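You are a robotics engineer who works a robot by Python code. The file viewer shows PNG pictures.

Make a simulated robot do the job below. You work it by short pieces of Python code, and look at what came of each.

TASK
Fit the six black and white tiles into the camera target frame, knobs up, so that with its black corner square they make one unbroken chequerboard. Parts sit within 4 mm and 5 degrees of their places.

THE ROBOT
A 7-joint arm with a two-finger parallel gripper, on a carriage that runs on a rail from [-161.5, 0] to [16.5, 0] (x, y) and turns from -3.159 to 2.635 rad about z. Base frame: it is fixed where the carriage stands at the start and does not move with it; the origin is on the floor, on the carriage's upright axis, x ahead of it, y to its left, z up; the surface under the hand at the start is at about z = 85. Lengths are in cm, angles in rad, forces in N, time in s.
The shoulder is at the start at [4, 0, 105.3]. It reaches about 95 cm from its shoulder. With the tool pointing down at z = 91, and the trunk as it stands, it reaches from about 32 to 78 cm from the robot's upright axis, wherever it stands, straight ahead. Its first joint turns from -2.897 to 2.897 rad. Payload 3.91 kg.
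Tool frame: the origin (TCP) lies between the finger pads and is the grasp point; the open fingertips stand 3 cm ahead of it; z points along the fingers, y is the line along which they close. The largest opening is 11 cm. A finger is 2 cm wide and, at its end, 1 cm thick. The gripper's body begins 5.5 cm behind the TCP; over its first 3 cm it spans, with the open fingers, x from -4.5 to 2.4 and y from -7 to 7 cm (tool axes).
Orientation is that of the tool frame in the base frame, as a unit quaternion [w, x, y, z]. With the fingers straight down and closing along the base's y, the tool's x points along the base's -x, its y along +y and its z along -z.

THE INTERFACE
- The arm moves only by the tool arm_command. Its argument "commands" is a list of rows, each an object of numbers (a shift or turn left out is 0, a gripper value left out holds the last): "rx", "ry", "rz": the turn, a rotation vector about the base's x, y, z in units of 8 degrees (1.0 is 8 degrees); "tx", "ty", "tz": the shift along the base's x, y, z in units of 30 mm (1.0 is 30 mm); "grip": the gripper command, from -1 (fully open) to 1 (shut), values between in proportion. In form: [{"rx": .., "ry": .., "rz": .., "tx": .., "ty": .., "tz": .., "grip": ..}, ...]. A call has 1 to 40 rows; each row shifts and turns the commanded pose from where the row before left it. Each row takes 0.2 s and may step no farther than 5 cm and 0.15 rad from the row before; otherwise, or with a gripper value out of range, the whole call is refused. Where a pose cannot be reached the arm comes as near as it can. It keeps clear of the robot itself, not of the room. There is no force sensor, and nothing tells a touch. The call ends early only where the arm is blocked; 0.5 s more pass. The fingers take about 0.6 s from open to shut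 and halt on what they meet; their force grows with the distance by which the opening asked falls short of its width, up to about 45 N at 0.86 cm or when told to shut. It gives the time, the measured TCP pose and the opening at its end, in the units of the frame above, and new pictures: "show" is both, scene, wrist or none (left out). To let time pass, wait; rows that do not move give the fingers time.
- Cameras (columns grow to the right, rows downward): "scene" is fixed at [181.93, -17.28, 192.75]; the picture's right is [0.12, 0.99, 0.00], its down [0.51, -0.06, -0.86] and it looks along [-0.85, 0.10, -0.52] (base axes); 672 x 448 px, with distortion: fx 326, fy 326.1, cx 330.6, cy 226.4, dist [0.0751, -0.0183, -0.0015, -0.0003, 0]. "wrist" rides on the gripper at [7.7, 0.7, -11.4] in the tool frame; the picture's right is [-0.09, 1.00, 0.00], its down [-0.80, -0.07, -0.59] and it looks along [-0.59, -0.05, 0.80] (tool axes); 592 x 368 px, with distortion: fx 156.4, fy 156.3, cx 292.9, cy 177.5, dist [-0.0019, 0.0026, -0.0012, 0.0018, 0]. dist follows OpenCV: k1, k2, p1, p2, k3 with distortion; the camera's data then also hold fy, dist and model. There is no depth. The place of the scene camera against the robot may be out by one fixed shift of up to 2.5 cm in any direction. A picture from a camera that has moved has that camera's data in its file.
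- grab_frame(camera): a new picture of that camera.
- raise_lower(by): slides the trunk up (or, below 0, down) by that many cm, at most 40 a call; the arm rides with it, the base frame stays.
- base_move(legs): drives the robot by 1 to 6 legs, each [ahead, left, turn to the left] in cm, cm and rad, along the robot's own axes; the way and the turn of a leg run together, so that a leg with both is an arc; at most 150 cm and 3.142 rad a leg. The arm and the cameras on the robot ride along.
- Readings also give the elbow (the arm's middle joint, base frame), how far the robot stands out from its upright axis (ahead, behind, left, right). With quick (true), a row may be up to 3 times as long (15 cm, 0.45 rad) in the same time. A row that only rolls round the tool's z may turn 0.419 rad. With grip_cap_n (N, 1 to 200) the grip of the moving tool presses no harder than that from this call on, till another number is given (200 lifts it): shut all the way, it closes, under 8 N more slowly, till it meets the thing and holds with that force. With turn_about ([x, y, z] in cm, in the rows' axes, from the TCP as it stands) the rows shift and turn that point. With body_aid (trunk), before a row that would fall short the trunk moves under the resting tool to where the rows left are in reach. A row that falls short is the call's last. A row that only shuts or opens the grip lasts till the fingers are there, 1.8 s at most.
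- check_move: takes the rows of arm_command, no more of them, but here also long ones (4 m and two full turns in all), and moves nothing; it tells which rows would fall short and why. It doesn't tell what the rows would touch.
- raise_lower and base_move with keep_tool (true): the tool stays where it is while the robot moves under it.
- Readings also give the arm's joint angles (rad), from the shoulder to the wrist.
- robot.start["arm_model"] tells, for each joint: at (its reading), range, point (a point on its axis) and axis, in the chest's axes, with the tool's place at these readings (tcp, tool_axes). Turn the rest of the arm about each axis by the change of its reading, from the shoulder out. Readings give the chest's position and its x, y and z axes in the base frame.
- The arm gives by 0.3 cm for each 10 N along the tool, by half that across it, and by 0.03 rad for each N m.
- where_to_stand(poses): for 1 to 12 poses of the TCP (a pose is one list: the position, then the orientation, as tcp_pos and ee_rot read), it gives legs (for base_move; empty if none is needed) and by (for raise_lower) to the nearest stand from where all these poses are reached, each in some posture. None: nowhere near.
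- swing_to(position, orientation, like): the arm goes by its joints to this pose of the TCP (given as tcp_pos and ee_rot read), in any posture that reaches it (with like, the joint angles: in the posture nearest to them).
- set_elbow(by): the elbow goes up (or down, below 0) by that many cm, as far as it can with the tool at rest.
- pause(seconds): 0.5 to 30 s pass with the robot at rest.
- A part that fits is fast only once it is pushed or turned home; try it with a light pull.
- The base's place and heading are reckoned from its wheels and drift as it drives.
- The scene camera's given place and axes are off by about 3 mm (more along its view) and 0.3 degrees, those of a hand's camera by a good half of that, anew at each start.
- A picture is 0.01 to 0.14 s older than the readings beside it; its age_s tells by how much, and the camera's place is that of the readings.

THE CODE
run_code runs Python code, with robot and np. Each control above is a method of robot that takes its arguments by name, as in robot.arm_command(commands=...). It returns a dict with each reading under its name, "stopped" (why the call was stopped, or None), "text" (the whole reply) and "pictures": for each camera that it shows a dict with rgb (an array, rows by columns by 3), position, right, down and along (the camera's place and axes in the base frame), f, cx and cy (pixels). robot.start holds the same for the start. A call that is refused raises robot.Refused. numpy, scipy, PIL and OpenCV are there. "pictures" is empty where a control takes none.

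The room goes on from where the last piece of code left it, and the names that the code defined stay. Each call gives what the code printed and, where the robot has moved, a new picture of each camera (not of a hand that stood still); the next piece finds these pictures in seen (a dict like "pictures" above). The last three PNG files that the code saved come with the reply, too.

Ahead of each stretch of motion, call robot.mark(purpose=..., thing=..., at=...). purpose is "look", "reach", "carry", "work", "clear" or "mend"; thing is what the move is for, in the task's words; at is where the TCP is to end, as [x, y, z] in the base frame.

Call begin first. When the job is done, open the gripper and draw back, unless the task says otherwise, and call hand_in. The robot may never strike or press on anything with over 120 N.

Request:
begin()

```text
The code runs in /workdir/runs/start0.
clock: 0.0
tcp_pos: [15.05, -41.03, 116.31]
ee_rot: [0.0, 0.0, 1.0, 0.0]
grip_width: 11.02
joint angles: [1.48, 0.084, 0.183, 1.763, -0.016, 1.297, -1.293]
elbow: [5.23, -6.75, 143.13]
trunk travel left (down, up): [-49.8, 9.2]
robot x, y, heading: [0.38, -0.23, -0.004]
stands out: [37.5, 182.5, 23.6, 48.1]
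chest position: [-0.12, 0.04, 105.29]
chest axes: [[1.0, 0.0, 0.0], [0.0, 1.0, 0.0], [0.0, 0.0, 1.0]]
at 0 s; pictures: scene, wrist
```

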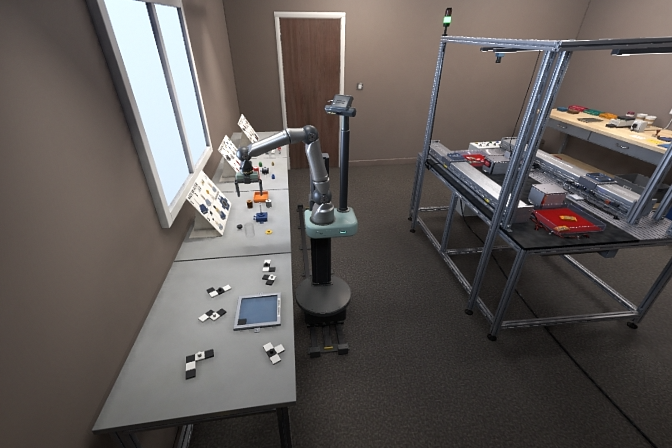

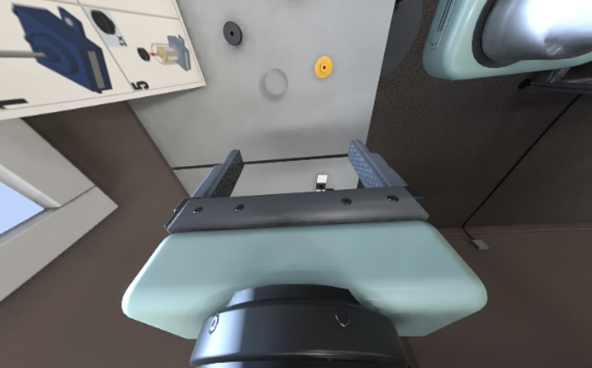

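```python
from PIL import Image
import cv2
s=robot.start
for k,v in s.items():
    if k!='pictures': print(k, v)
for c,p in s['pictures'].items():
    print(c,{k:v for k,v in p.items() if k!='rgb'}, p['rgb'].shape)
im=s['pictures']['scene']['rgb']
Image.fromarray(im[240:400,160:320]).resize((1120,1120),Image.LANCZOS).save('a.png')
```

```text
stopped None
text clock: 0.0
tcp_pos: [15.05, -41.03, 116.31]
ee_rot: [0.0, 0.0, 1.0, 0.0]
grip_width: 11.02
joint angles: [1.48, 0.084, 0.183, 1.763, -0.016, 1.297, -1.293]
elbow: [5.23, -6.75, 143.13]
trunk travel left (down, up): [-49.8, 9.2]
robot x, y, heading: [0.38, -0.23, -0.004]
stands out: [37.5, 182.5, 23.6, 48.1]
chest position: [-0.12, 0.04, 105.29]
chest axes: [[1.0, 0.0, 0.0], [0.0, 1.0, 0.0], [0.0, 0.0, 1.0]]
clock 0.0
tcp_pos [15.05, -41.03, 116.31]
ee_rot [0.0, 0.0, 1.0, 0.0]
grip_width 11.02
joint angles [1.48, 0.084, 0.183, 1.763, -0.016, 1.297, -1.293]
elbow [5.23, -6.75, 143.13]
trunk travel left (down, up) [-49.8, 9.2]
robot x, y, heading [0.38, -0.23, -0.004]
stands out [37.5, 182.5, 23.6, 48.1]
chest position [-0.12, 0.04, 105.29]
chest axes [[1.0, 0.0, 0.0], [0.0, 1.0, 0.0], [0.0, 0.0, 1.0]]
arm_model {'at': [1.47986, 0.08308, 0.18309, 1.76261, -0.01571, 1.2973, -1.29311], 'range': [[-2.86234, 2.86234], [-1.46608, 2.05949], [-2.56563, 2.56563], [0.03491, 2.56563], [-2.86234, 2.86234], [-2.00713, 2.00713], [-3.00197, 3.00197]], 'point': [[4.0, 0.0, -16.0], [4.0, 0.0, 0.0], [4.09, -0.94, 11.36], [5.31, -6.77, 37.56], [8.57, -18.43, 38.09], [15.03, -41.1, 31.47], [15.03, -41.1, 24.47]], 'axis': [[0.0, 0.0, -1.0], [0.9959, 0.0909, 0.0], [0.0075, -0.0827, 0.9965], [0.9627, 0.2701, 0.0151], [0.264, -0.9259, -0.2702], [0.9617, 0.2742, 0.0], [0.0, 0.0, -1.0]], 'slides': [False, False, False, False, False, False, False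], 'tcp': [15.03, -41.1, 10.97], 'tool_axes': [[-1.0, 0.0, 0.0], [0.0, 1.0, 0.0], [0.0, 0.0, -1.0]]}
scene {'position': array([181.93, -17.28, 192.75]), 'right': array([0.1226, 0.9925, 0.    ]), 'down': array([ 0.5123, -0.0633, -0.8565]), 'along': array([-0.85  ,  0.105 , -0.5162]), 'f': 326.0, 'cx': 330.6, 'cy': 226.4, 'fy': 326.1, 'dist': array([ 0.0751, -0.0183, -0.0015, -0.0003,  0.    ]), 'model': 'radial', 'age_s': 0.074} (448, 672, 3)
wrist {'position': array([  7.43, -40.51, 127.67]), 'right': array([8.820e-02, 9.961e-01, 9.000e-04]), 'down': array([ 0.8006, -0.0713,  0.5949]), 'along': array([ 0.5927, -0.0518, -0.8038]), 'f': 156.4, 'cx': 292.9, 'cy': 177.5, 'fy': 156.3, 'dist': array([-0.0019,  0.0026, -0.0012,  0.0018,  0.    ]), 'model': 'radial', 'age_s': 0.025} (368, 592, 3)
at 0 s; pictures: a.png
```

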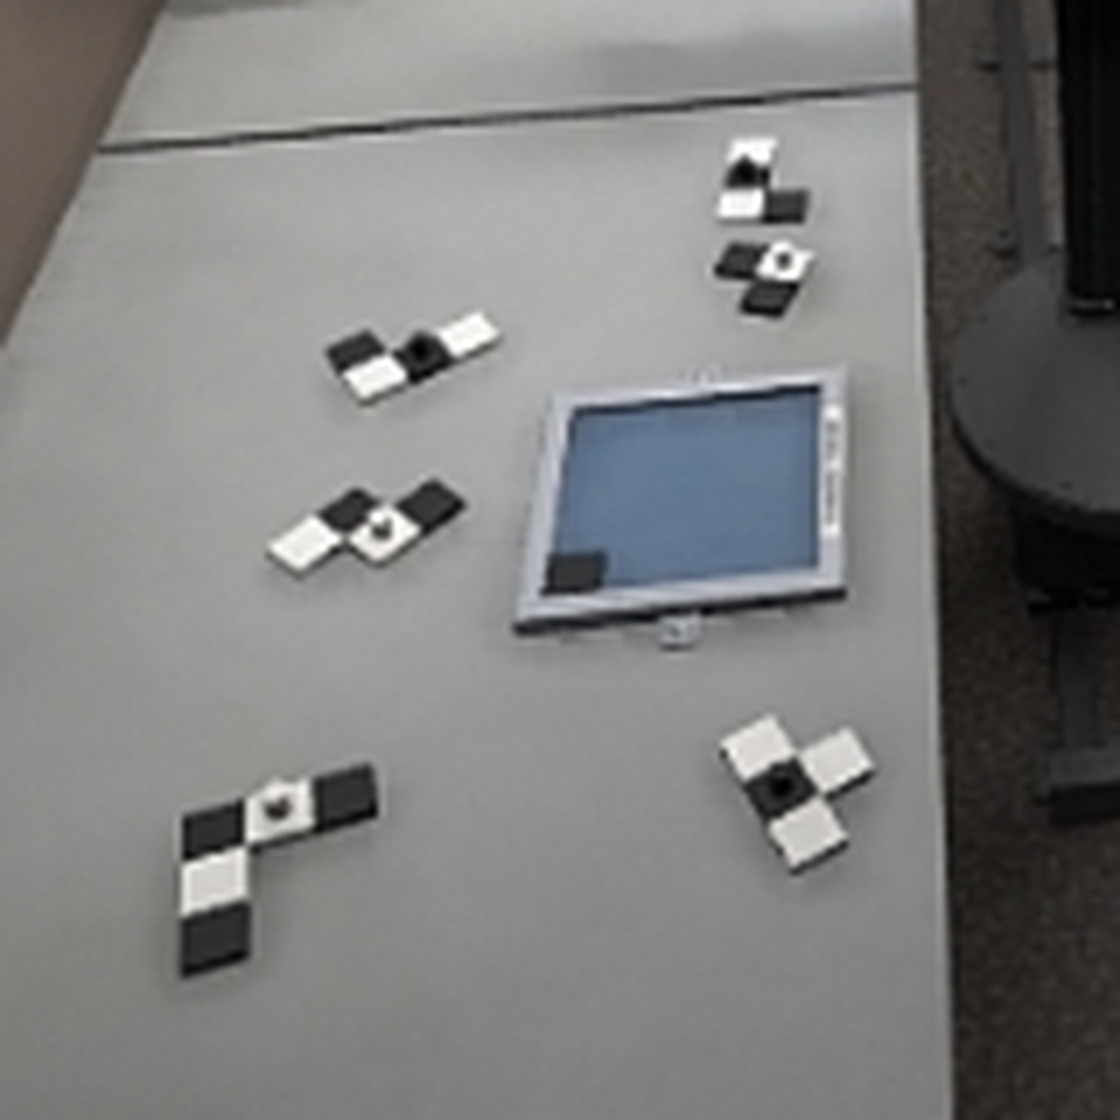

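```python
def proj(p,P):
    P=np.asarray(P,float); d=P-p['position']
    x=d@p['right'];y=d@p['down'];z=d@p['along']
    x=x/z;y=y/z;k1,k2,p1,p2,k3=p['dist'];r2=x*x+y*y
    f=1+k1*r2+k2*r2**2+k3*r2**3
    xd=x*f+2*p1*x*y+p2*(r2+2*x*x);yd=y*f+p1*(r2+2*y*y)+2*p2*x*y
    return np.stack([p['f']*xd+p['cx'],p['fy']*yd+p['cy']],-1)
def ray(p,uv):
    uv=np.asarray(uv,float).reshape(-1,1,2)
    K=np.array([[p['f'],0,p['cx']],[0,p['fy'],p['cy']],[0,0,1]])
    n=cv2.undistortPoints(uv,K,np.array(p['dist'],float)).reshape(-1,2)
    return n[:,:1]*p['right']+n[:,1:]*p['down']+p['along']
def back(p,uv,z):
    r=ray(p,uv);t=(z-p['position'][2])/r[:,2]
    return p['position']+t[:,None]*r
def top(p,x0,x1,y0,y1,z,s=10,grid=5,img=None):
    # image: right=+x, up=+y
    xs=x0+(np.arange(int((x1-x0)*s))+.5)/s; ys=y1-(np.arange(int((y1-y0)*s))+.5)/s
    X,Y=np.meshgrid(xs,ys);P=np.stack([X,Y,np.full_like(X,z)],-1)
    uv=proj(p,P).astype(np.float32)
    o=cv2.remap(p['rgb'] if img is None else img,uv[...,0],uv[...,1],cv2.INTER_CUBIC)
    o=np.ascontiguousarray(np.clip(o,0,255).astype(np.uint8))
    if grid:
        for x in np.arange(np.ceil(x0/grid)*grid,x1,grid):
            u=int((x-x0)*s);cv2.line(o,(u,0),(u,8),(255,0,0),1);cv2.putText(o,'%g'%x,(u-8,22),0,.4,(255,0,0),1)
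            for y in np.arange(np.ceil(y0/grid)*grid,y1,grid):
                cv2.circle(o,(u,int((y1-y)*s)),1,(255,0,0),-1)
        for y in np.arange(np.ceil(y0/grid)*grid,y1,grid):
            v=int((y1-y)*s);cv2.line(o,(0,v),(8,v),(255,0,0),1);cv2.putText(o,'%g'%y,(10,v+4),0,.4,(255,0,0),1)
    return o
fr=[robot.grab_frame(camera='scene')['pictures']['scene'] for i in range(8)]
S0=dict(fr[0]);S0['rgb']=np.mean([f['rgb'].astype(np.float32) for f in fr],0)
Image.fromarray(top(S0,35,135,-105,-25,85.5,12)).save('a.png')
```

```text
at 0 s; pictures: a.png
```

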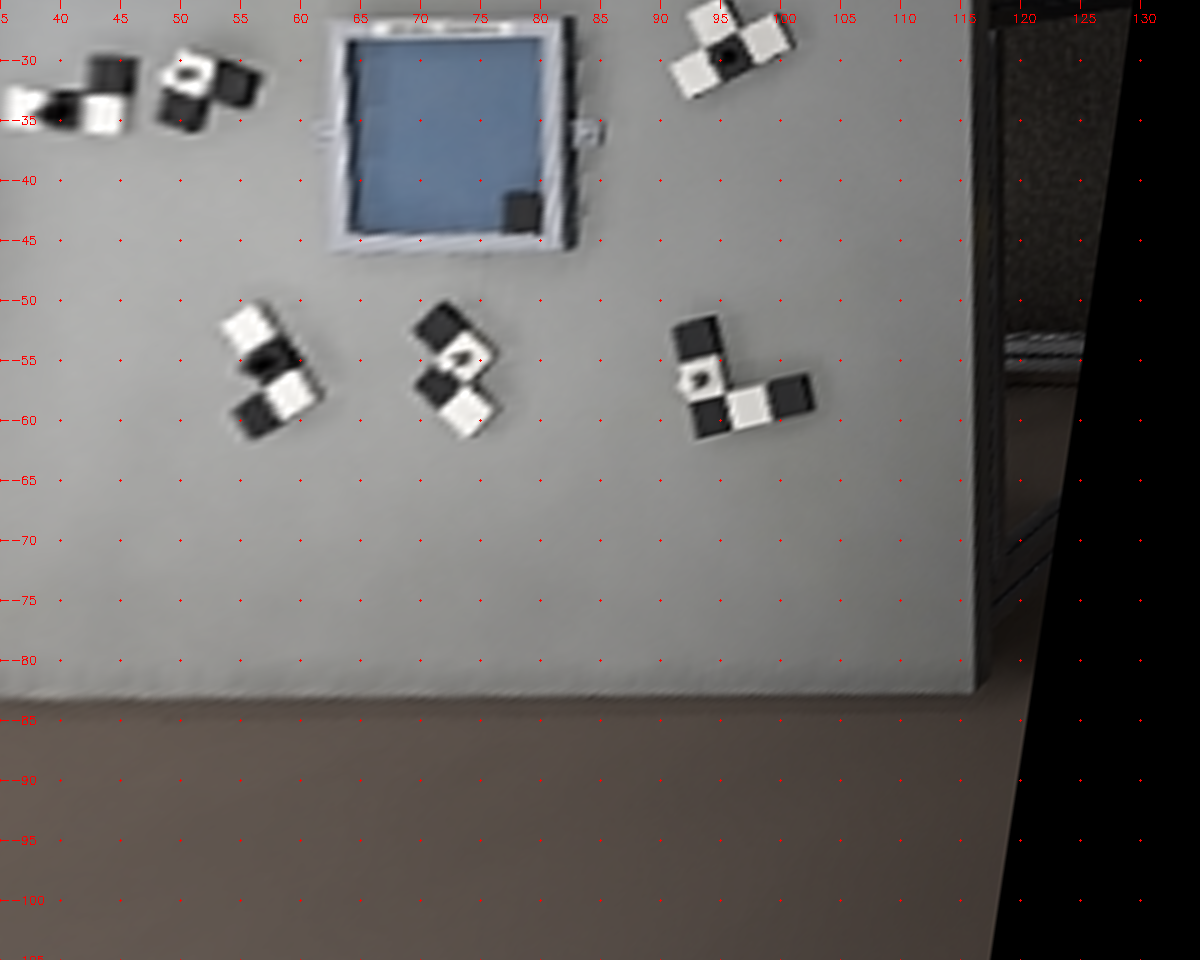

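```python
fr=[robot.grab_frame(camera='wrist')['pictures']['wrist'] for i in range(8)]
W0=dict(fr[0]);W0['rgb']=np.mean([f['rgb'].astype(np.float32) for f in fr],0)
a=top(S0,-5,65,-85,-15,85,9);b=top(W0,-5,65,-85,-15,85,9)
Image.fromarray(np.hstack([a,b])).save('a.png')
Image.fromarray(top(S0,30,110,-68,-18,85.5,16)).save('b.png')
for P in [(95,-30),(93.5,-56.5),(73,-55),(72,-36),(78,-42),(57,-55)]:
    r=robot.where_to_stand(poses=[[P[0],P[1],89,0,0,1,0]])
    print(P,r['text'])
```

```text
(95, -30) legs: None
by: None
(93.5, -56.5) legs: None
by: None
(73, -55) legs: None
by: None
(72, -36) legs: [[16.99, 0.0, 0.0]]
by: 0.0
(78, -42) legs: [[16.99, 0.0, 0.0], [0.0, 0.0, -0.262]]
by: 0.0
(57, -55) legs: [[16.99, 0.0, 0.0]]
by: 0.0
at 0 s; pictures: scene, wrist, a.png, b.png
```

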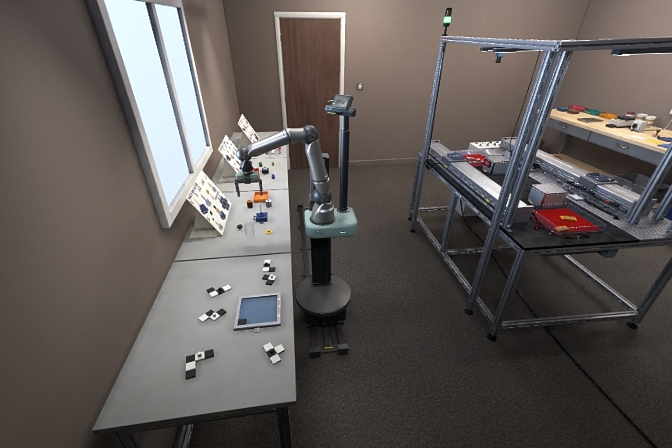

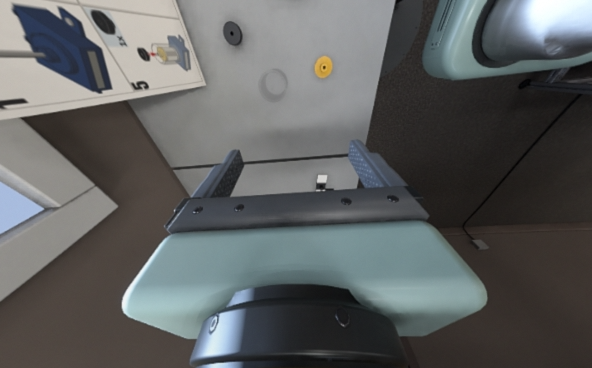

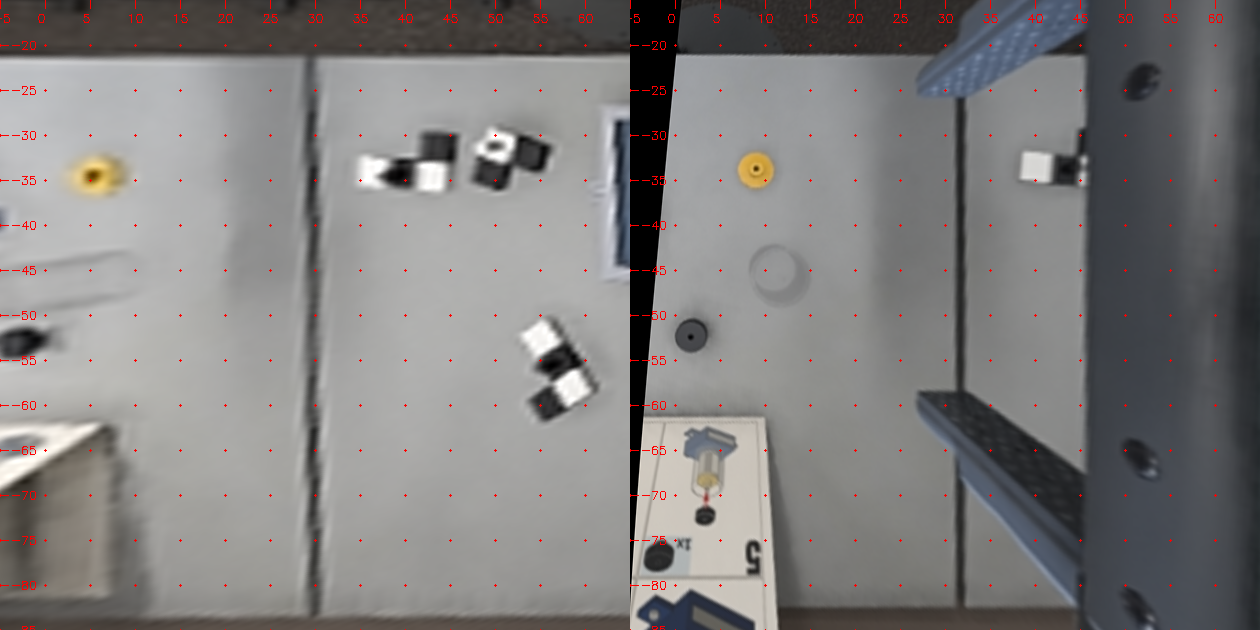

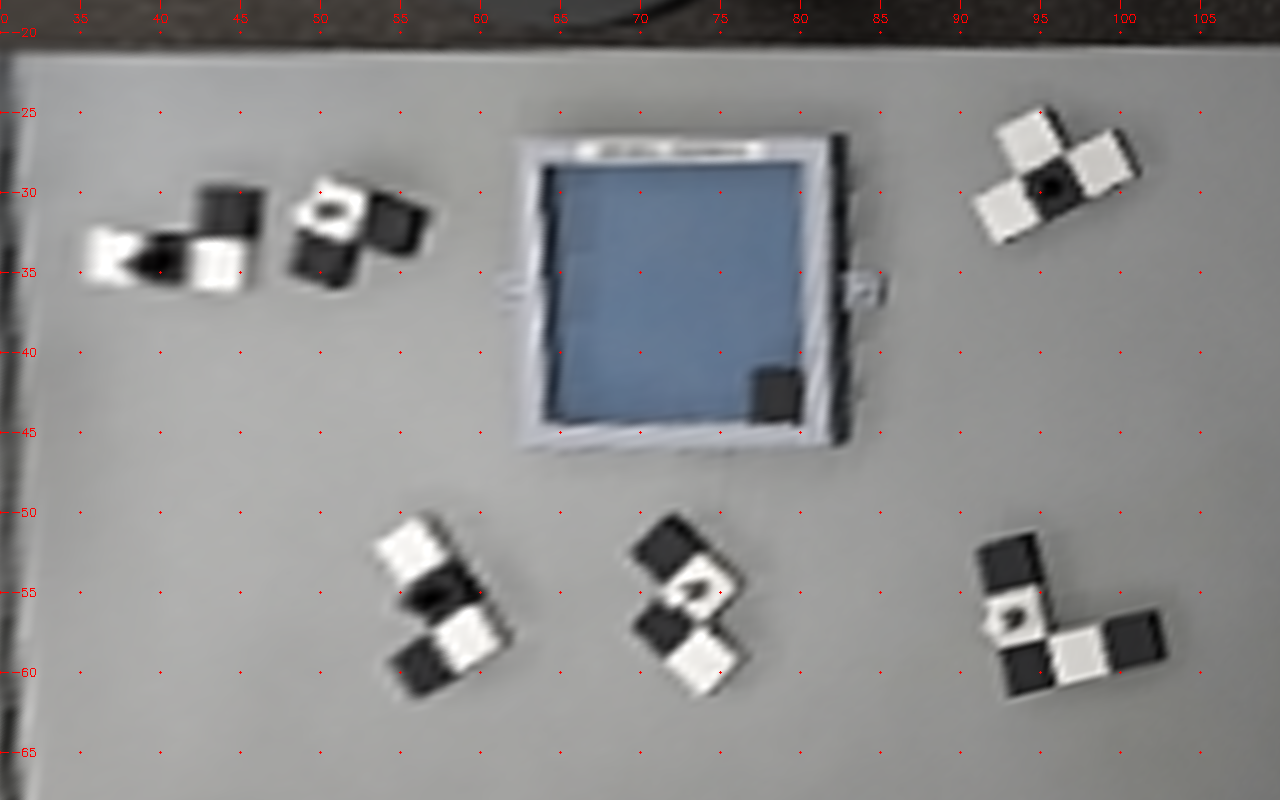

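```python
im=np.clip(S0['rgb'],0,255).astype(np.uint8)
Image.fromarray(im[100:260,170:370]).resize((1400,1120),Image.LANCZOS).save('a.png')
g=(255*(S0['rgb']/255)**0.6).astype(np.uint8)
Image.fromarray(g[180:400,260:400]).resize((700,1100),Image.LANCZOS).save('b.png')
print(back(S0,[[328,350],[300,205]],3))
```

```text
[[  32.85294031   -0.65944876    3.        ]
 [-187.21929338  -10.63776974    3.        ]]
at 0 s; pictures: a.png, b.png
```

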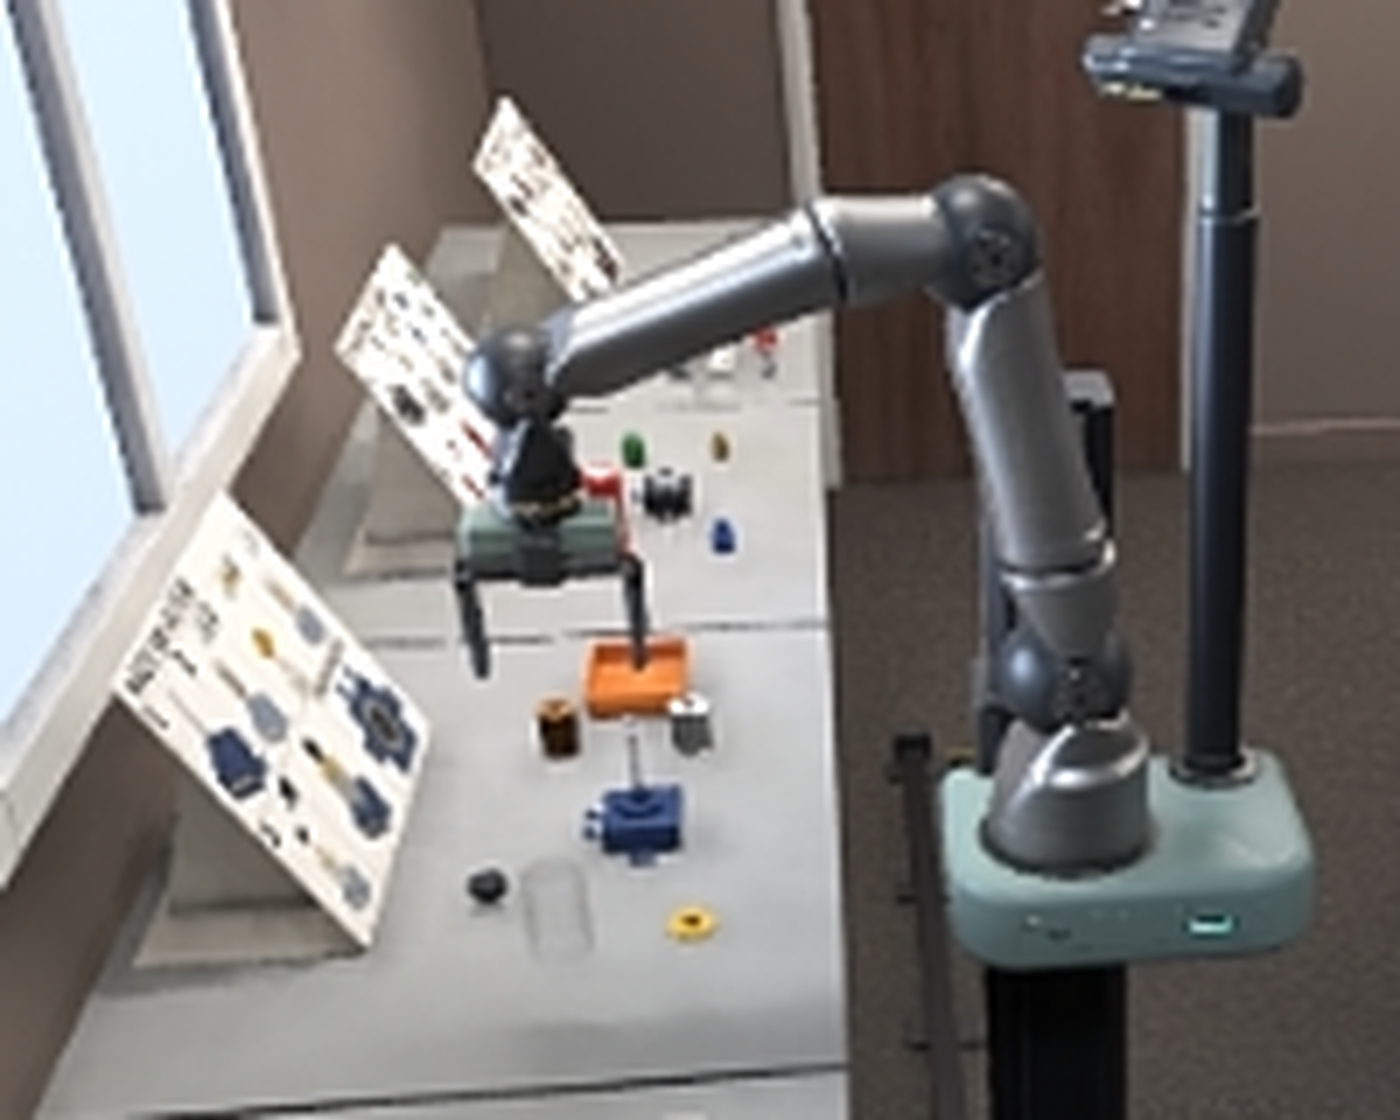

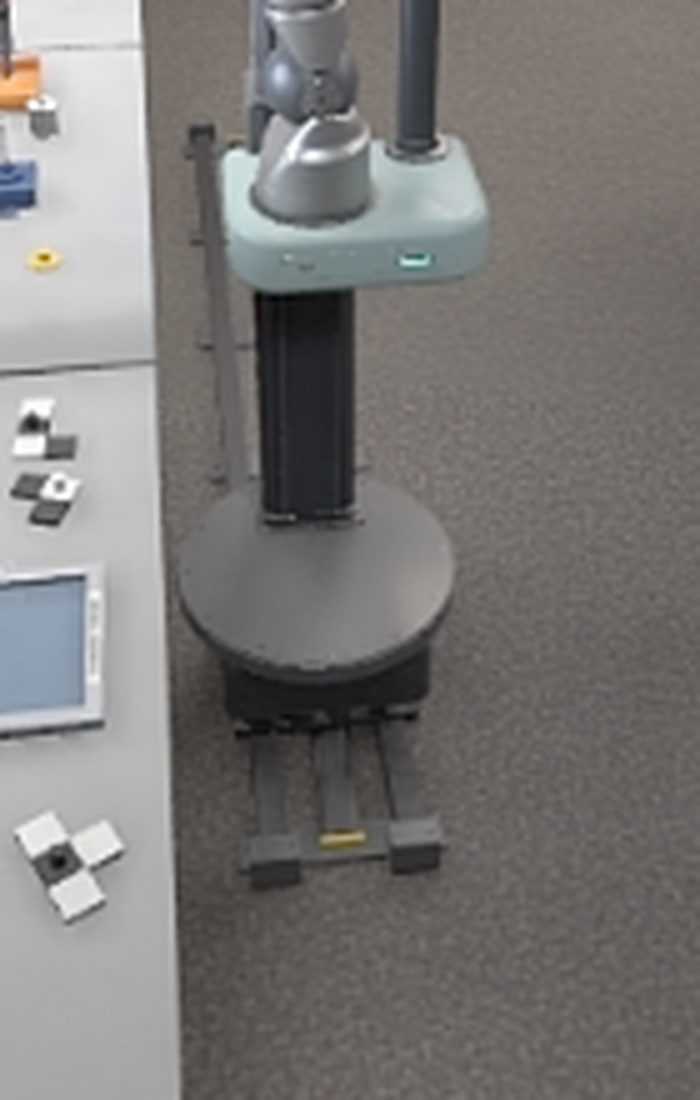

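```python
# cells relative to knob cell, knob colour (1=black), present angle deg, knob xy (scene coords)
T={'A':dict(c=[(0,0),(-1,0),(1,0),(1,1)],k=1,a=-3,p=(40.5,-34.2)),
'B':dict(c=[(0,0),(1,0),(0,-1)],k=0,a=-14,p=(51.2,-31.2)),
'C':dict(c=[(0,0),(-1,0),(1,0),(1,-1)],k=1,a=-56,p=(57.6,-55.2)),
'D':dict(c=[(0,0),(-1,0),(0,-1),(1,-1)],k=0,a=-45,p=(74,-54.8)),
'E':dict(c=[(0,0),(0,1),(0,-1),(1,-1),(2,-1)],k=0,a=11,p=(93.7,-56.5)),
'F':dict(c=[(0,0),(-1,0),(1,0),(0,1)],k=1,a=26,p=(95.9,-29.8))}
def rot(c,q):
    for _ in range(q): c=[(-y,x) for x,y in c]
    return c
pl={}
for n,t in T.items():
    pl[n]=[]
    for q in range(4):
        for i in range(5):
            for j in range(5):
                if ((i+j)%2==0)!=(t['k']==1): continue
                cs=[(i+x,j+y) for x,y in rot(t['c'],q)]
                if all(0<=x<5 and 0<=y<5 and (x,y)!=(4,0) for x,y in cs): pl[n].append((q,i,j,frozenset(cs)))
sols=[]
def go(ns,used,acc):
    if not ns: sols.append(dict(acc));return
    for p in pl[ns[0]]:
        if not(p[3]&used): go(ns[1:],used|p[3],acc+[(ns[0],p)])
go(list('EFDCAB'),frozenset(),[])
print(len(sols))
for s_ in sols:
    g=[['#']*5 for _ in range(5)]
    for n,p in s_.items():
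        for x,y in p[3]: g[4-y][x]=n.lower()
        g[4-p[2]][p[1]]=n
    print('\n'.join(' '.join(r) for r in g))
    print({n:(p[:3],(p[0]*90-T[n]['a']+180)%360-180) for n,p in s_.items()})
```

```text
1
b f F f d
B b f d D
e E e d a
e c a A a
e c C c #
{'E': ((3, 1, 2), -101), 'F': ((2, 2, 4), 154), 'D': ((3, 4, 3), -45), 'C': ((2, 2, 0), -124), 'A': ((0, 3, 1), 3), 'B': ((1, 0, 3), 104)}
at 0 s; pictures: none, as the robot has not moved
```

```python
from scipy.spatial.transform import Rotation as Rot
from scipy.optimize import least_squares
def Rz(a): return Rot.from_euler('z',a,degrees=True).as_matrix()
def toolR(az,tilt):
    # az: azimuth of tool +x (camera side); tilt>0: fingers lean toward az (camera on top)
    a=np.radians(az);t=np.radians(tilt)
    z=np.array([np.sin(t)*np.cos(a),np.sin(t)*np.sin(a),-np.cos(t)])
    x=np.array([np.cos(t)*np.cos(a),np.cos(t)*np.sin(a),np.sin(t)])
    return np.stack([x,np.cross(z,x),z],1)
def quat(R):
    q=Rot.from_matrix(R).as_quat();return [float(q[3]),float(q[0]),float(q[1]),float(q[2])]
def q2R(q): return Rot.from_quat([q[1],q[2],q[3],q[0]]).as_matrix()
AM=robot.start['arm_model'];RNG=np.array(AM['range'])
def fk(q,chest=(16.5,0,105.3),head=-0.55,pts=False):
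    R=np.eye(3);t=np.zeros(3);out=[]
    for i in range(7):
        p=np.array(AM['point'][i]);a=np.array(AM['axis'][i]);a=a/np.linalg.norm(a)
        out.append(R@p+t)
        Ri=Rot.from_rotvec(a*(q[i]-AM['at'][i])).as_matrix()
        t=t+R@(p-Ri@p);R=R@Ri
    H=Rz(np.degrees(head));c=np.array(chest)
    P=H@(R@np.array(AM['tcp'])+t)+c;RR=H@R@np.array(AM['tool_axes']).T
    if pts: return P,RR,[H@o+c for o in out]
    return P,RR
def ik(P,R,q0,w=0.02,**kw):
    q0=np.clip(q0,RNG[:,0]+1e-3,RNG[:,1]-1e-3)
    def f(q):
        p,r=fk(q,**kw);return np.r_[p-P,30*Rot.from_matrix(r@R.T).as_rotvec(),w*(q-q0)]
    s=least_squares(f,q0,bounds=(RNG[:,0],RNG[:,1]));return s.x,np.linalg.norm(s.fun[:6])
np.set_printoptions(precision=3,suppress=True,linewidth=160)
for name,K,az,tl in [('E',(95.5,-55.9,87.4),-35,[52,55,58,61,64,68]),('E',(95.5,-55.9,87.4),-44,[55,58,61,64]),('F',(97.8,-29.3,87.4),-20,[20,24,28,32]),('F',(97.8,-29.3,87.4),160,[-20,-24,-28,-32])]:
    for t in tl:
        R=toolR(az,t);P=np.array(K)-2.2*R[:,2]
        r=robot.where_to_stand(poses=[list(map(float,P))+quat(R)])
        print(name,az,t,r['legs'],r['by'], round(np.linalg.norm(P-20.5*R[:,2]-[19.9,-2.1,105.3]),2))
```

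```text
E -35 52 None None 75.0
E -35 55 None None 74.36
E -35 58 None None 73.77
E -35 61 None None 73.26
E -35 64 None None 72.82
E -35 68 None None 72.36
E -44 55 None None 74.61
E -44 58 None None 74.04
E -44 61 None None 73.54
E -44 64 None None 73.11
F -20 20 None None 74.83
F -20 24 None None 73.34
F -20 28 None None 71.89
F -20 32 [[16.99, 0.0, 0.0]] 0.0 70.5
F 160 -20 None None 74.83
F 160 -24 None None 73.34
F 160 -28 None None 71.89
F 160 -32 [[16.99, 0.0, 0.0]] 0.0 70.5
at 0 s; pictures: scene, wrist
```

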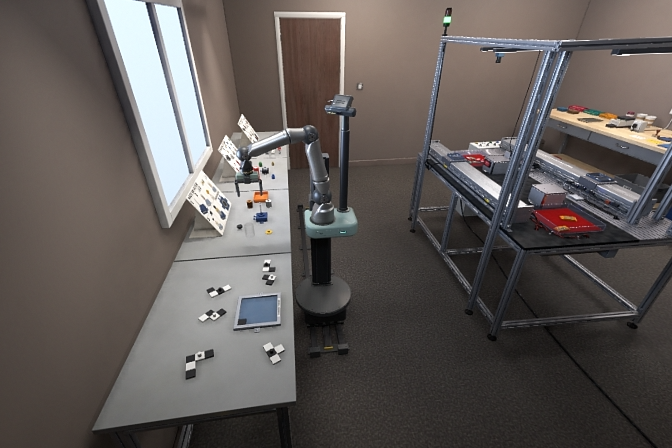

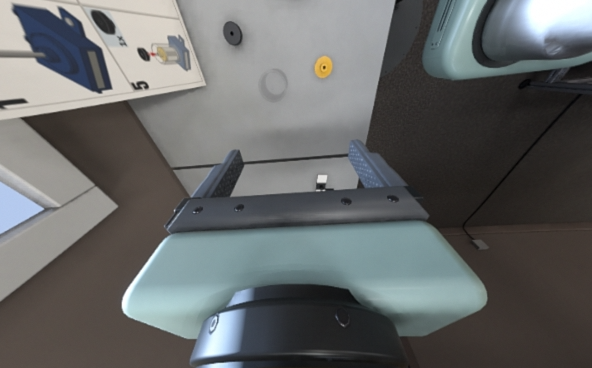

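```python
cur=dict(P=np.array(robot.start['tcp_pos']),R=q2R(robot.start['ee_rot']))
def row(dP,dR,grip=None):
    rv=Rot.from_matrix(dR).as_rotvec(degrees=True)/8 if np.shape(dR)==(3,3) else np.array(dR)/8
    d=dict(tx=float(dP[0]/3),ty=float(dP[1]/3),tz=float(dP[2]/3),rx=float(rv[0]),ry=float(rv[1]),rz=float(rv[2]))
    if grip is not None: d['grip']=float(grip)
    return d
def longrows(poses,P=None,R=None):
    P=cur['P'] if P is None else P;R=cur['R'] if R is None else R
    rows=[]
    for p,r in poses:
        rows.append(row(np.array(p)-P,r@R.T));P=np.array(p);R=r
    return rows
for sg in (1,-1):
  for t in (58,62,66):
    R=toolR(-4+sg*9,t);K=np.array([96.6,-6.4,87.4]);P=K-2.2*R[:,2]
    poses=[((45,-30,112),toolR(180+sg*-80,0)),((60,-6,108),toolR(-4+sg*9,0)),(P+[-6,0,8],R),(P,R)]
    r=robot.check_move(commands=longrows(poses));print(sg,t,r['text'])
```

```text
1 58 every row is in reach
1 62 every row is in reach
1 66 every row is in reach
-1 58 every row is in reach
-1 62 every row is in reach
-1 66 every row is in reach
at 0 s; pictures: scene, wrist
```

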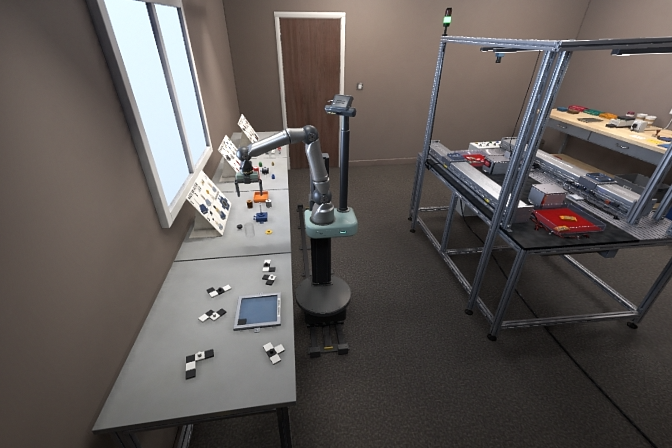

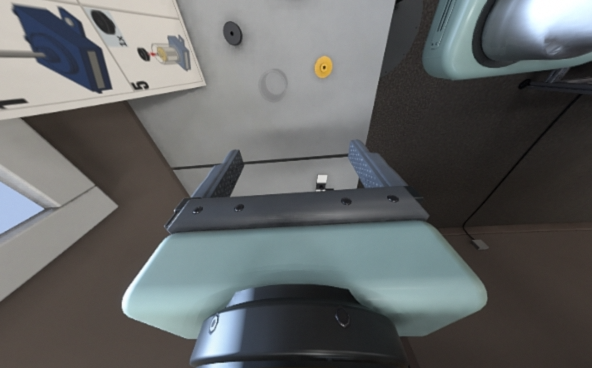

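```python
def chain(poses,q,P,R,n=8,**kw):
    for p,r in poses:
        p=np.array(p,float);rv=Rot.from_matrix(r@R.T).as_rotvec()
        for k in range(1,n+1):
            q,e=ik(P+(p-P)*k/n,Rot.from_rotvec(rv*k/n).as_matrix()@R,q,**kw)
        P,R=p,r;print('  ',p,q,round(e,2),'elbow',fk(q,pts=True,**kw)[2][3])
    return q
q0=np.array(robot.start['joint angles'])
for sg in (1,-1):
  for t in (54,56,60):
    az=-4+sg*9
    R=toolR(az,t);K=np.array([96.6,-6.4,87.4]);P=K-2.2*R[:,2]
    K2=np.array([65.2,-2,88]);R2=toolR(az-101,t);P2=K2-2.2*R2[:,2]
    Rm=toolR(az-45,t)
    poses=[((45,-30,112),toolR(180+sg*-80,0)),((60,-6,108),toolR(az,0)),(P+[-3,0,6],R),(P,R),(P+[-1,0,4],R),((76,-8,94),Rm),(P2+[0,0,4],R2),(P2,R2)]
    r=robot.check_move(commands=longrows(poses));print(sg,t,r['text'])
    if t==60: chain(poses,q0,cur['P'],cur['R'],chest=(0,0,105.3),head=0)
```

```text
1 54 would fall short: row 4, 6, 7, 8 (row 4: the arm is stretched; short by 1.1 cm and 0.0 rad; another posture of the arm reaches the last pose; with body_aid the robot looks for a place from which the rows are in reach)
1 56 every row is in reach
1 60 every row is in reach
   [ 45. -30. 112.] [ 0.874  0.329  0.312  1.573 -0.104  1.255  0.851] 0.0 elbow [ 14.96  -11.291 140.095]
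   [ 60.  -6. 108.] [ 0.2    0.491  0.135  1.427 -0.068  1.228  2.997] 0.0 elbow [ 24.902  -3.713 137.043]
   [91.702 -6.566 94.5  ] [ 0.265  1.19   0.379  0.854 -0.052  0.112  2.789] 0.0 elbow [ 39.67   -8.234 116.171]
   [94.702 -6.566 88.5  ] [ 0.202  1.453  0.419  0.464 -0.068  0.235  2.733] 0.0 elbow [ 41.676  -6.149 106.321]
   [93.702 -6.566 92.5  ] [ 0.23   1.31   0.386  0.653 -0.061  0.189  2.775] 0.0 elbow [ 40.955  -7.193 111.694]
   [76. -8. 94.] [-0.431  0.93  -0.568  1.535  1.68  -0.334  2.267] 0.0 elbow [ 34.258  11.677 125.459]
   [65.399 -0.105 93.1  ] [-0.45   1.053 -0.334  1.182  2.453 -1.408  2.182] 0.0 elbow [ 35.862  14.004 121.016]
   [65.399 -0.105 89.1  ] [-0.445  1.12  -0.327  1.168  2.46  -1.376  2.224] 0.0 elbow [ 36.803  14.289 118.643]
-1 54 would fall short: row 4 (row 4: the arm is stretched; short by 0.9 cm and 0.0 rad; another posture of the arm reaches the last pose; with body_aid the robot looks for a place from which the rows are in reach)
-1 56 every row is in reach
-1 60 every row is in reach
   [ 45. -30. 112.] [ 1.063  0.359  0.563  1.573 -0.198  1.267 -1.865] 0.0 elbow [ 13.715 -13.304 139.752]
   [ 60.  -6. 108.] [ 0.668  0.632  0.88   1.427 -0.491  1.311 -2.672] 0.0 elbow [ 24.967 -12.817 134.531]
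   [91.744 -5.971 94.5  ] [ 0.102  1.169  0.184  0.855 -1.371  0.26  -1.829] 0.0 elbow [ 40.308  -3.021 116.74 ]
   [94.744 -5.971 88.5  ] [ 0.111  1.451  0.384  0.463 -1.24   0.343 -2.184] 0.0 elbow [ 42.069  -2.813 106.366]
   [93.744 -5.971 92.5  ] [ 0.124  1.303  0.314  0.653 -1.283  0.323 -2.052] 0.0 elbow [ 41.454  -3.486 111.887]
   [76. -8. 94.] [-0.139  0.945 -0.045  1.326 -1.359  0.895 -1.06 ] 0.0 elbow [ 36.709   4.422 124.505]
   [65.975 -0.259 93.1  ] [-0.223  1.206  0.01   0.806 -0.806  1.834 -0.841] 0.0 elbow [ 39.931   8.186 115.314]
   [65.975 -0.259 89.1  ] [-0.222  1.272  0.013  0.786 -0.8    1.803 -0.807] 0.0 elbow [ 40.503   8.289 112.858]
at 0 s; pictures: scene, wrist
```

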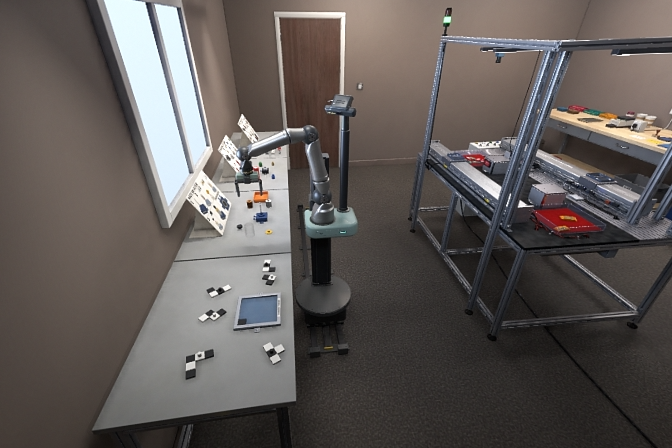

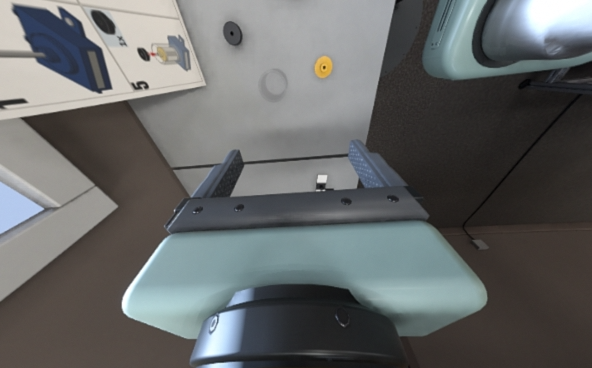

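```python
PICS=[]
def upd(r):
    cur['P']=np.array(r['tcp_pos']);cur['R']=q2R(r['ee_rot']);cur['r']=r
def snap(tag,n=6):
    rs=[robot.grab_frame(camera='wrist') for i in range(n)]
    p=dict(rs[-1]['pictures']['wrist']);p['rgb']=np.mean([r['pictures']['wrist']['rgb'].astype(np.float32) for r in rs],0)
    p['tag']=tag;p['P']=cur['P'].copy();p['R']=cur['R'].copy();PICS.append(p);return p
robot.mark(purpose='reach',thing='V-shaped tile (drive to the end of the rail)',at=[32,-41,116.3])
r=robot.base_move(legs=[[17,0,0]]);print(r['text']);upd(r)
r=robot.base_move(legs=[[0,0,-0.55]],keep_tool=True);print(r['text']);upd(r)
p=snap('base')
Image.fromarray(top(p,15,85,-70,-15,85.6,14)).save('a.png')
```

```text
clock: 1.6
tcp_pos: [32.04, -41.09, 116.25]
ee_rot: [0.0, 0.0, 1.0, 0.0]
grip_width: 11.02
joint angles: [1.48, 0.084, 0.183, 1.763, -0.016, 1.297, -1.293]
elbow: [22.08, -6.74, 143.06]
trunk travel left (down, up): [-49.8, 9.2]
robot x, y, heading: [16.96, 0.22, 0.0]
stands out: [20.9, 199.4, 23.6, 48.1]
chest position: [17.11, 0.02, 105.32]
chest axes: [[1.0, 0.0, -0.0002], [0.0, 1.0, 0.0], [0.0002, 0.0, 1.0]]
clock: 6.6
tcp_pos: [31.29, -41.4, 116.33]
ee_rot: [-0.001, 0.012, 1.0, 0.001]
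grip_width: 11.02
joint angles: [1.138, 0.038, 0.421, 1.817, -0.017, 1.29, -1.258]
elbow: [21.08, -7.29, 143.14]
trunk travel left (down, up): [-49.8, 9.2]
robot x, y, heading: [16.99, -0.33, -0.561]
stands out: [39.8, 174.3, 23.6, 117.4]
chest position: [17.09, 0.02, 105.32]
chest axes: [[0.8425, -0.5387, 0.0], [0.5387, 0.8425, 0.0], [0.0, -0.0001, 1.0]]
at 7 s; pictures: scene, wrist, a.png
```

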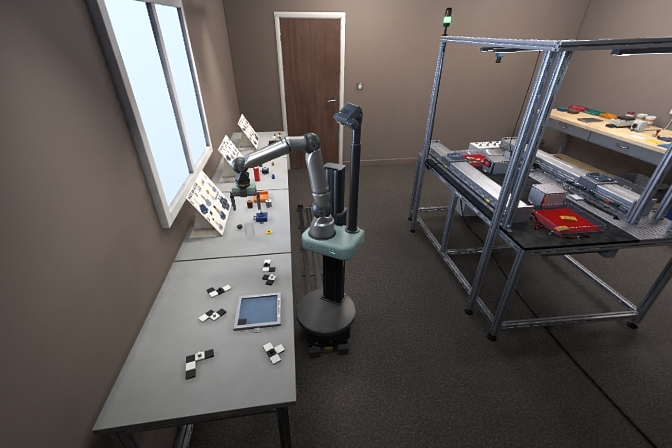

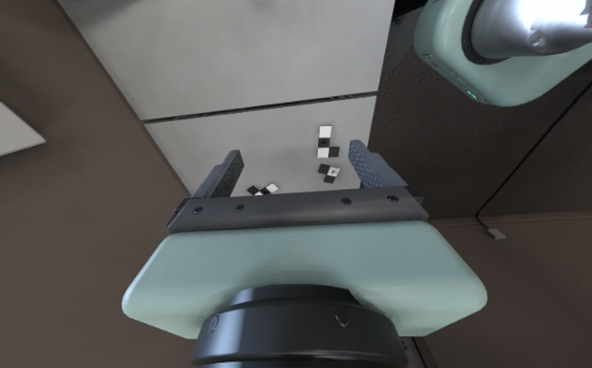

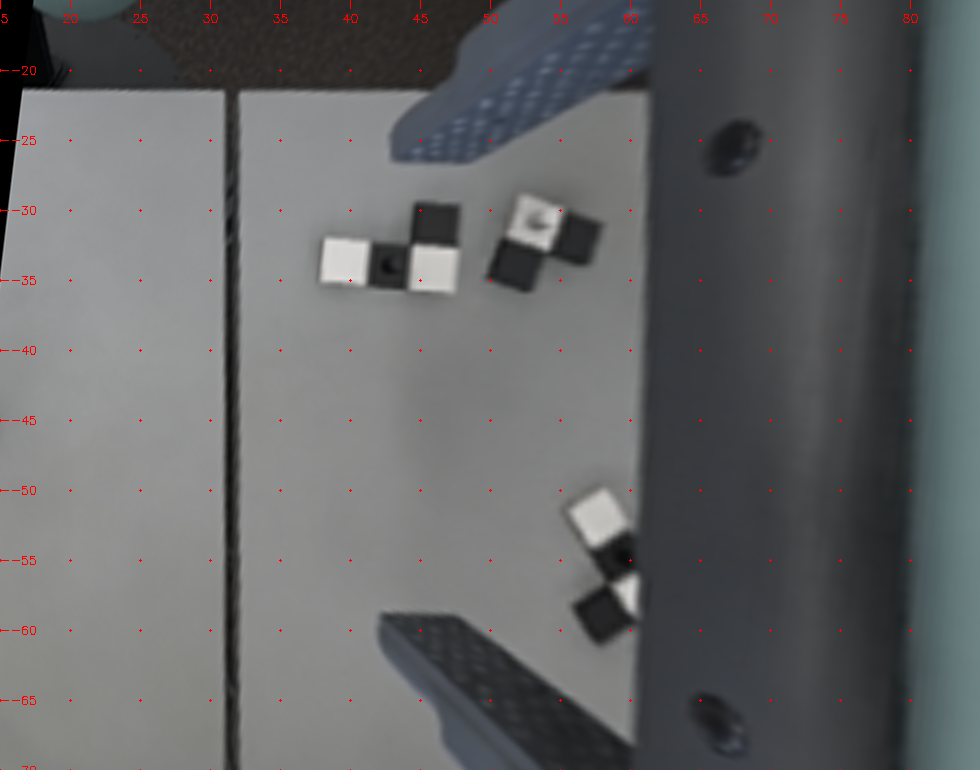

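```python
from scipy.interpolate import CubicSpline, PchipInterpolator
def gcmd(w): return float(np.clip(1-2*w/11.0,-1,1))
def plan(poses,vmax=3.2,wmax=0.125,grip=None,P=None,R=None,ease=True,nmin=2):
    """poses: list of (P,R); piecewise path with rounded corners, eased ends"""
    P=cur['P'] if P is None else np.array(P,float);R=cur['R'] if R is None else R
    pts=[P]+[np.array(p,float) for p,_ in poses];Rs=[R]+[r for _,r in poses]
    L=[max(np.linalg.norm(pts[i+1]-pts[i])/vmax,Rot.from_matrix(Rs[i+1]@Rs[i].T).magnitude()/wmax,0.3) for i in range(len(poses))]
    s=np.r_[0,np.cumsum(L)]
    from scipy.spatial.transform import Slerp
    fp=PchipInterpolator(s,np.array(pts)) if len(poses)>1 else (lambda u:pts[0]+(pts[1]-pts[0])*u/s[-1])
    fr=Slerp(s,Rot.from_matrix(np.array(Rs)))
    n=max(nmin,int(np.ceil(s[-1]+(1.2 if ease else 0))))
    while True:
        w=np.ones(n)
        if ease and n>=4: w[0]=.55;w[-1]=.35;w[-2]=.75
        u=np.r_[0,np.cumsum(w)/w.sum()*s[-1]];u[-1]=s[-1];u=np.clip(u,0,s[-1])
        PP=[fp(x) for x in u];RR=fr(u).as_matrix()
        if max(np.linalg.norm(PP[i+1]-PP[i]) for i in range(n))<4.8 and max(Rot.from_matrix(RR[i+1]@RR[i].T).magnitude() for i in range(n))<0.147: break
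        n+=1
    rows=[row(PP[i+1]-PP[i],RR[i+1]@RR[i].T) for i in range(n)]
    if grip is not None:
        for r_ in rows: r_['grip']=gcmd(grip)
    return rows
def azt(R):
    return np.degrees(np.arctan2(-R[0,1],R[1,1]))
def report(r,goal=None):
    print('t',r['clock'],'P',r['tcp_pos'],'grip',r['grip_width'],'q',r['joint angles'],'chest z',r['chest position'][2],'stopped',r['stopped'])
    if goal is not None: print(' err',cur['P']-goal[0],Rot.from_matrix(cur['R']@goal[1].T).as_rotvec(degrees=True))
def move(poses,check=True,**kw):
    extra=kw.pop('extra',{})
    rows=plan(poses,**kw)
    assert len(rows)<=40,len(rows)
    if check:
        c=robot.check_move(commands=rows)
        if 'every row is in reach' not in c['text']: print('NOT MOVED:',c['text']);return None
    r=robot.arm_command(commands=rows,**extra);upd(r);report(r,(np.array(poses[-1][0]),poses[-1][1]));return r
KW=dict(chest=(17.09,0.02,105.32),head=-0.569)
print(fk(np.array(cur['r']['joint angles']),**KW)[0])
g=(np.array([69.5,-33.5,97]),toolR(-47,20))
poses=[((50,-38,106),toolR(247,6)),g]
q=chain(poses,np.array(cur['r']['joint angles']),cur['P'],cur['R'],**KW)
robot.mark(purpose='reach',thing='V-shaped tile',at=list(g[0]))
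r=move(poses)
p=snap('frame1')
Image.fromarray(top(p,50,110,-65,-20,85.8,20)).save('a.png')
```

```text
[ 31.407 -41.372 116.309]
   [ 50. -38. 106.] [ 0.844  0.29   0.678  1.866 -0.326  1.033 -1.762] 0.0 elbow [ 24.962 -15.284 140.889]
   [ 69.5 -33.5  97. ] [ 0.527  0.626  0.758  1.775 -0.862  0.709 -2.207] 0.0 elbow [ 33.973 -22.719 134.51 ]
t 11.2 P [69.5, -33.34, 96.76] grip 11.02 q [0.52, 0.623, 0.749, 1.78, -0.857, 0.7, -2.208] chest z 105.3 stopped None
 err [ 0.    0.16 -0.24] [ 0.192 -0.157  0.158]
at 11 s; pictures: scene, wrist, a.png
```

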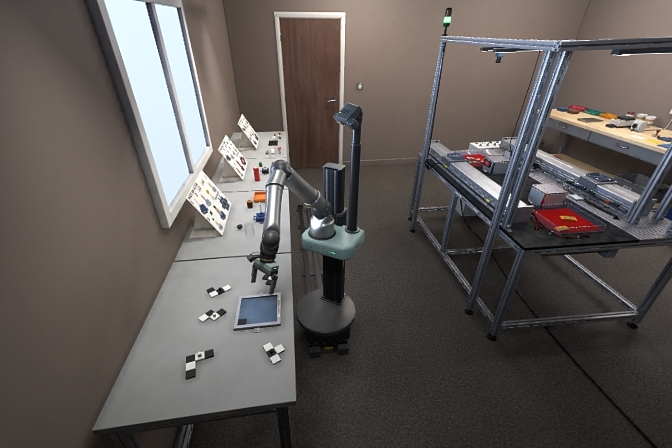

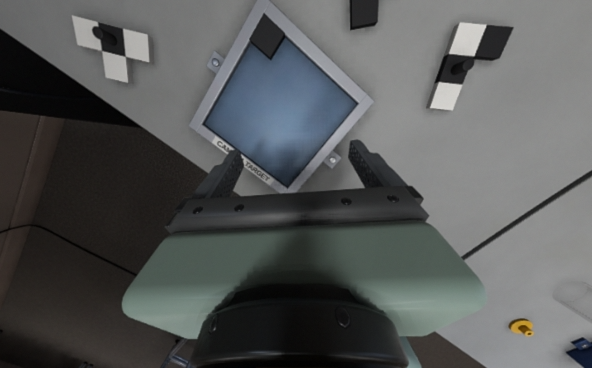

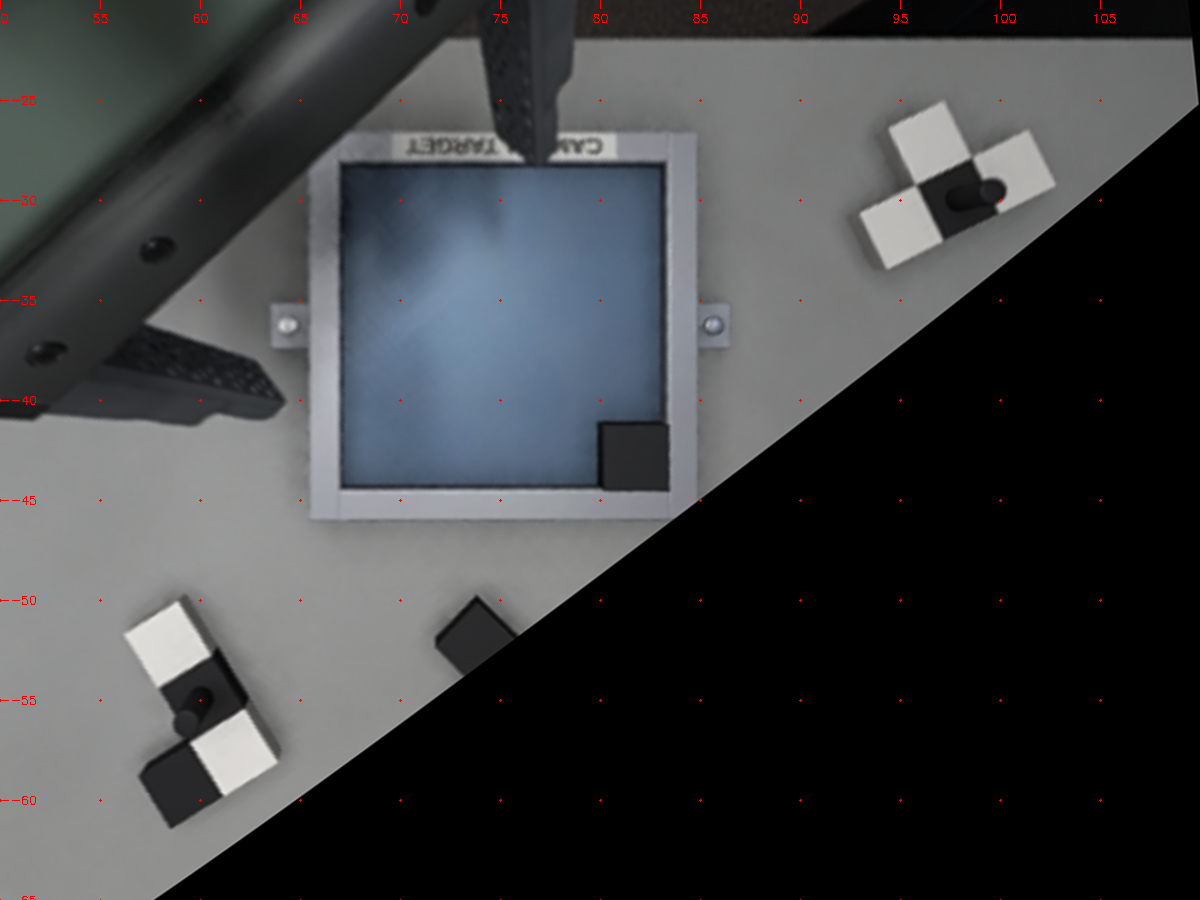

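```python
def crop(p,x0,y0,x1,y1,s=6,gam=0.7):
    im=255*(np.clip(p['rgb'],0,255)/255)**gam
    return cv2.resize(im[y0:y1,x0:x1].astype(np.float32),None,fx=s,fy=s,interpolation=cv2.INTER_CUBIC).clip(0,255).astype(np.uint8)
p=PICS[-1];print(p['position'],p['along'])
Image.fromarray(np.hstack([crop(p,65,5,160,115,8,.6),crop(p,422,10,517,120,8,.6)])).save('a.png')
Image.fromarray(crop(p,180,0,385,200,6)).save('b.png')
```

```text
[ 71.29 -36.36 110.17] [-0.154  0.244 -0.958]
at 11 s; pictures: a.png, b.png
```

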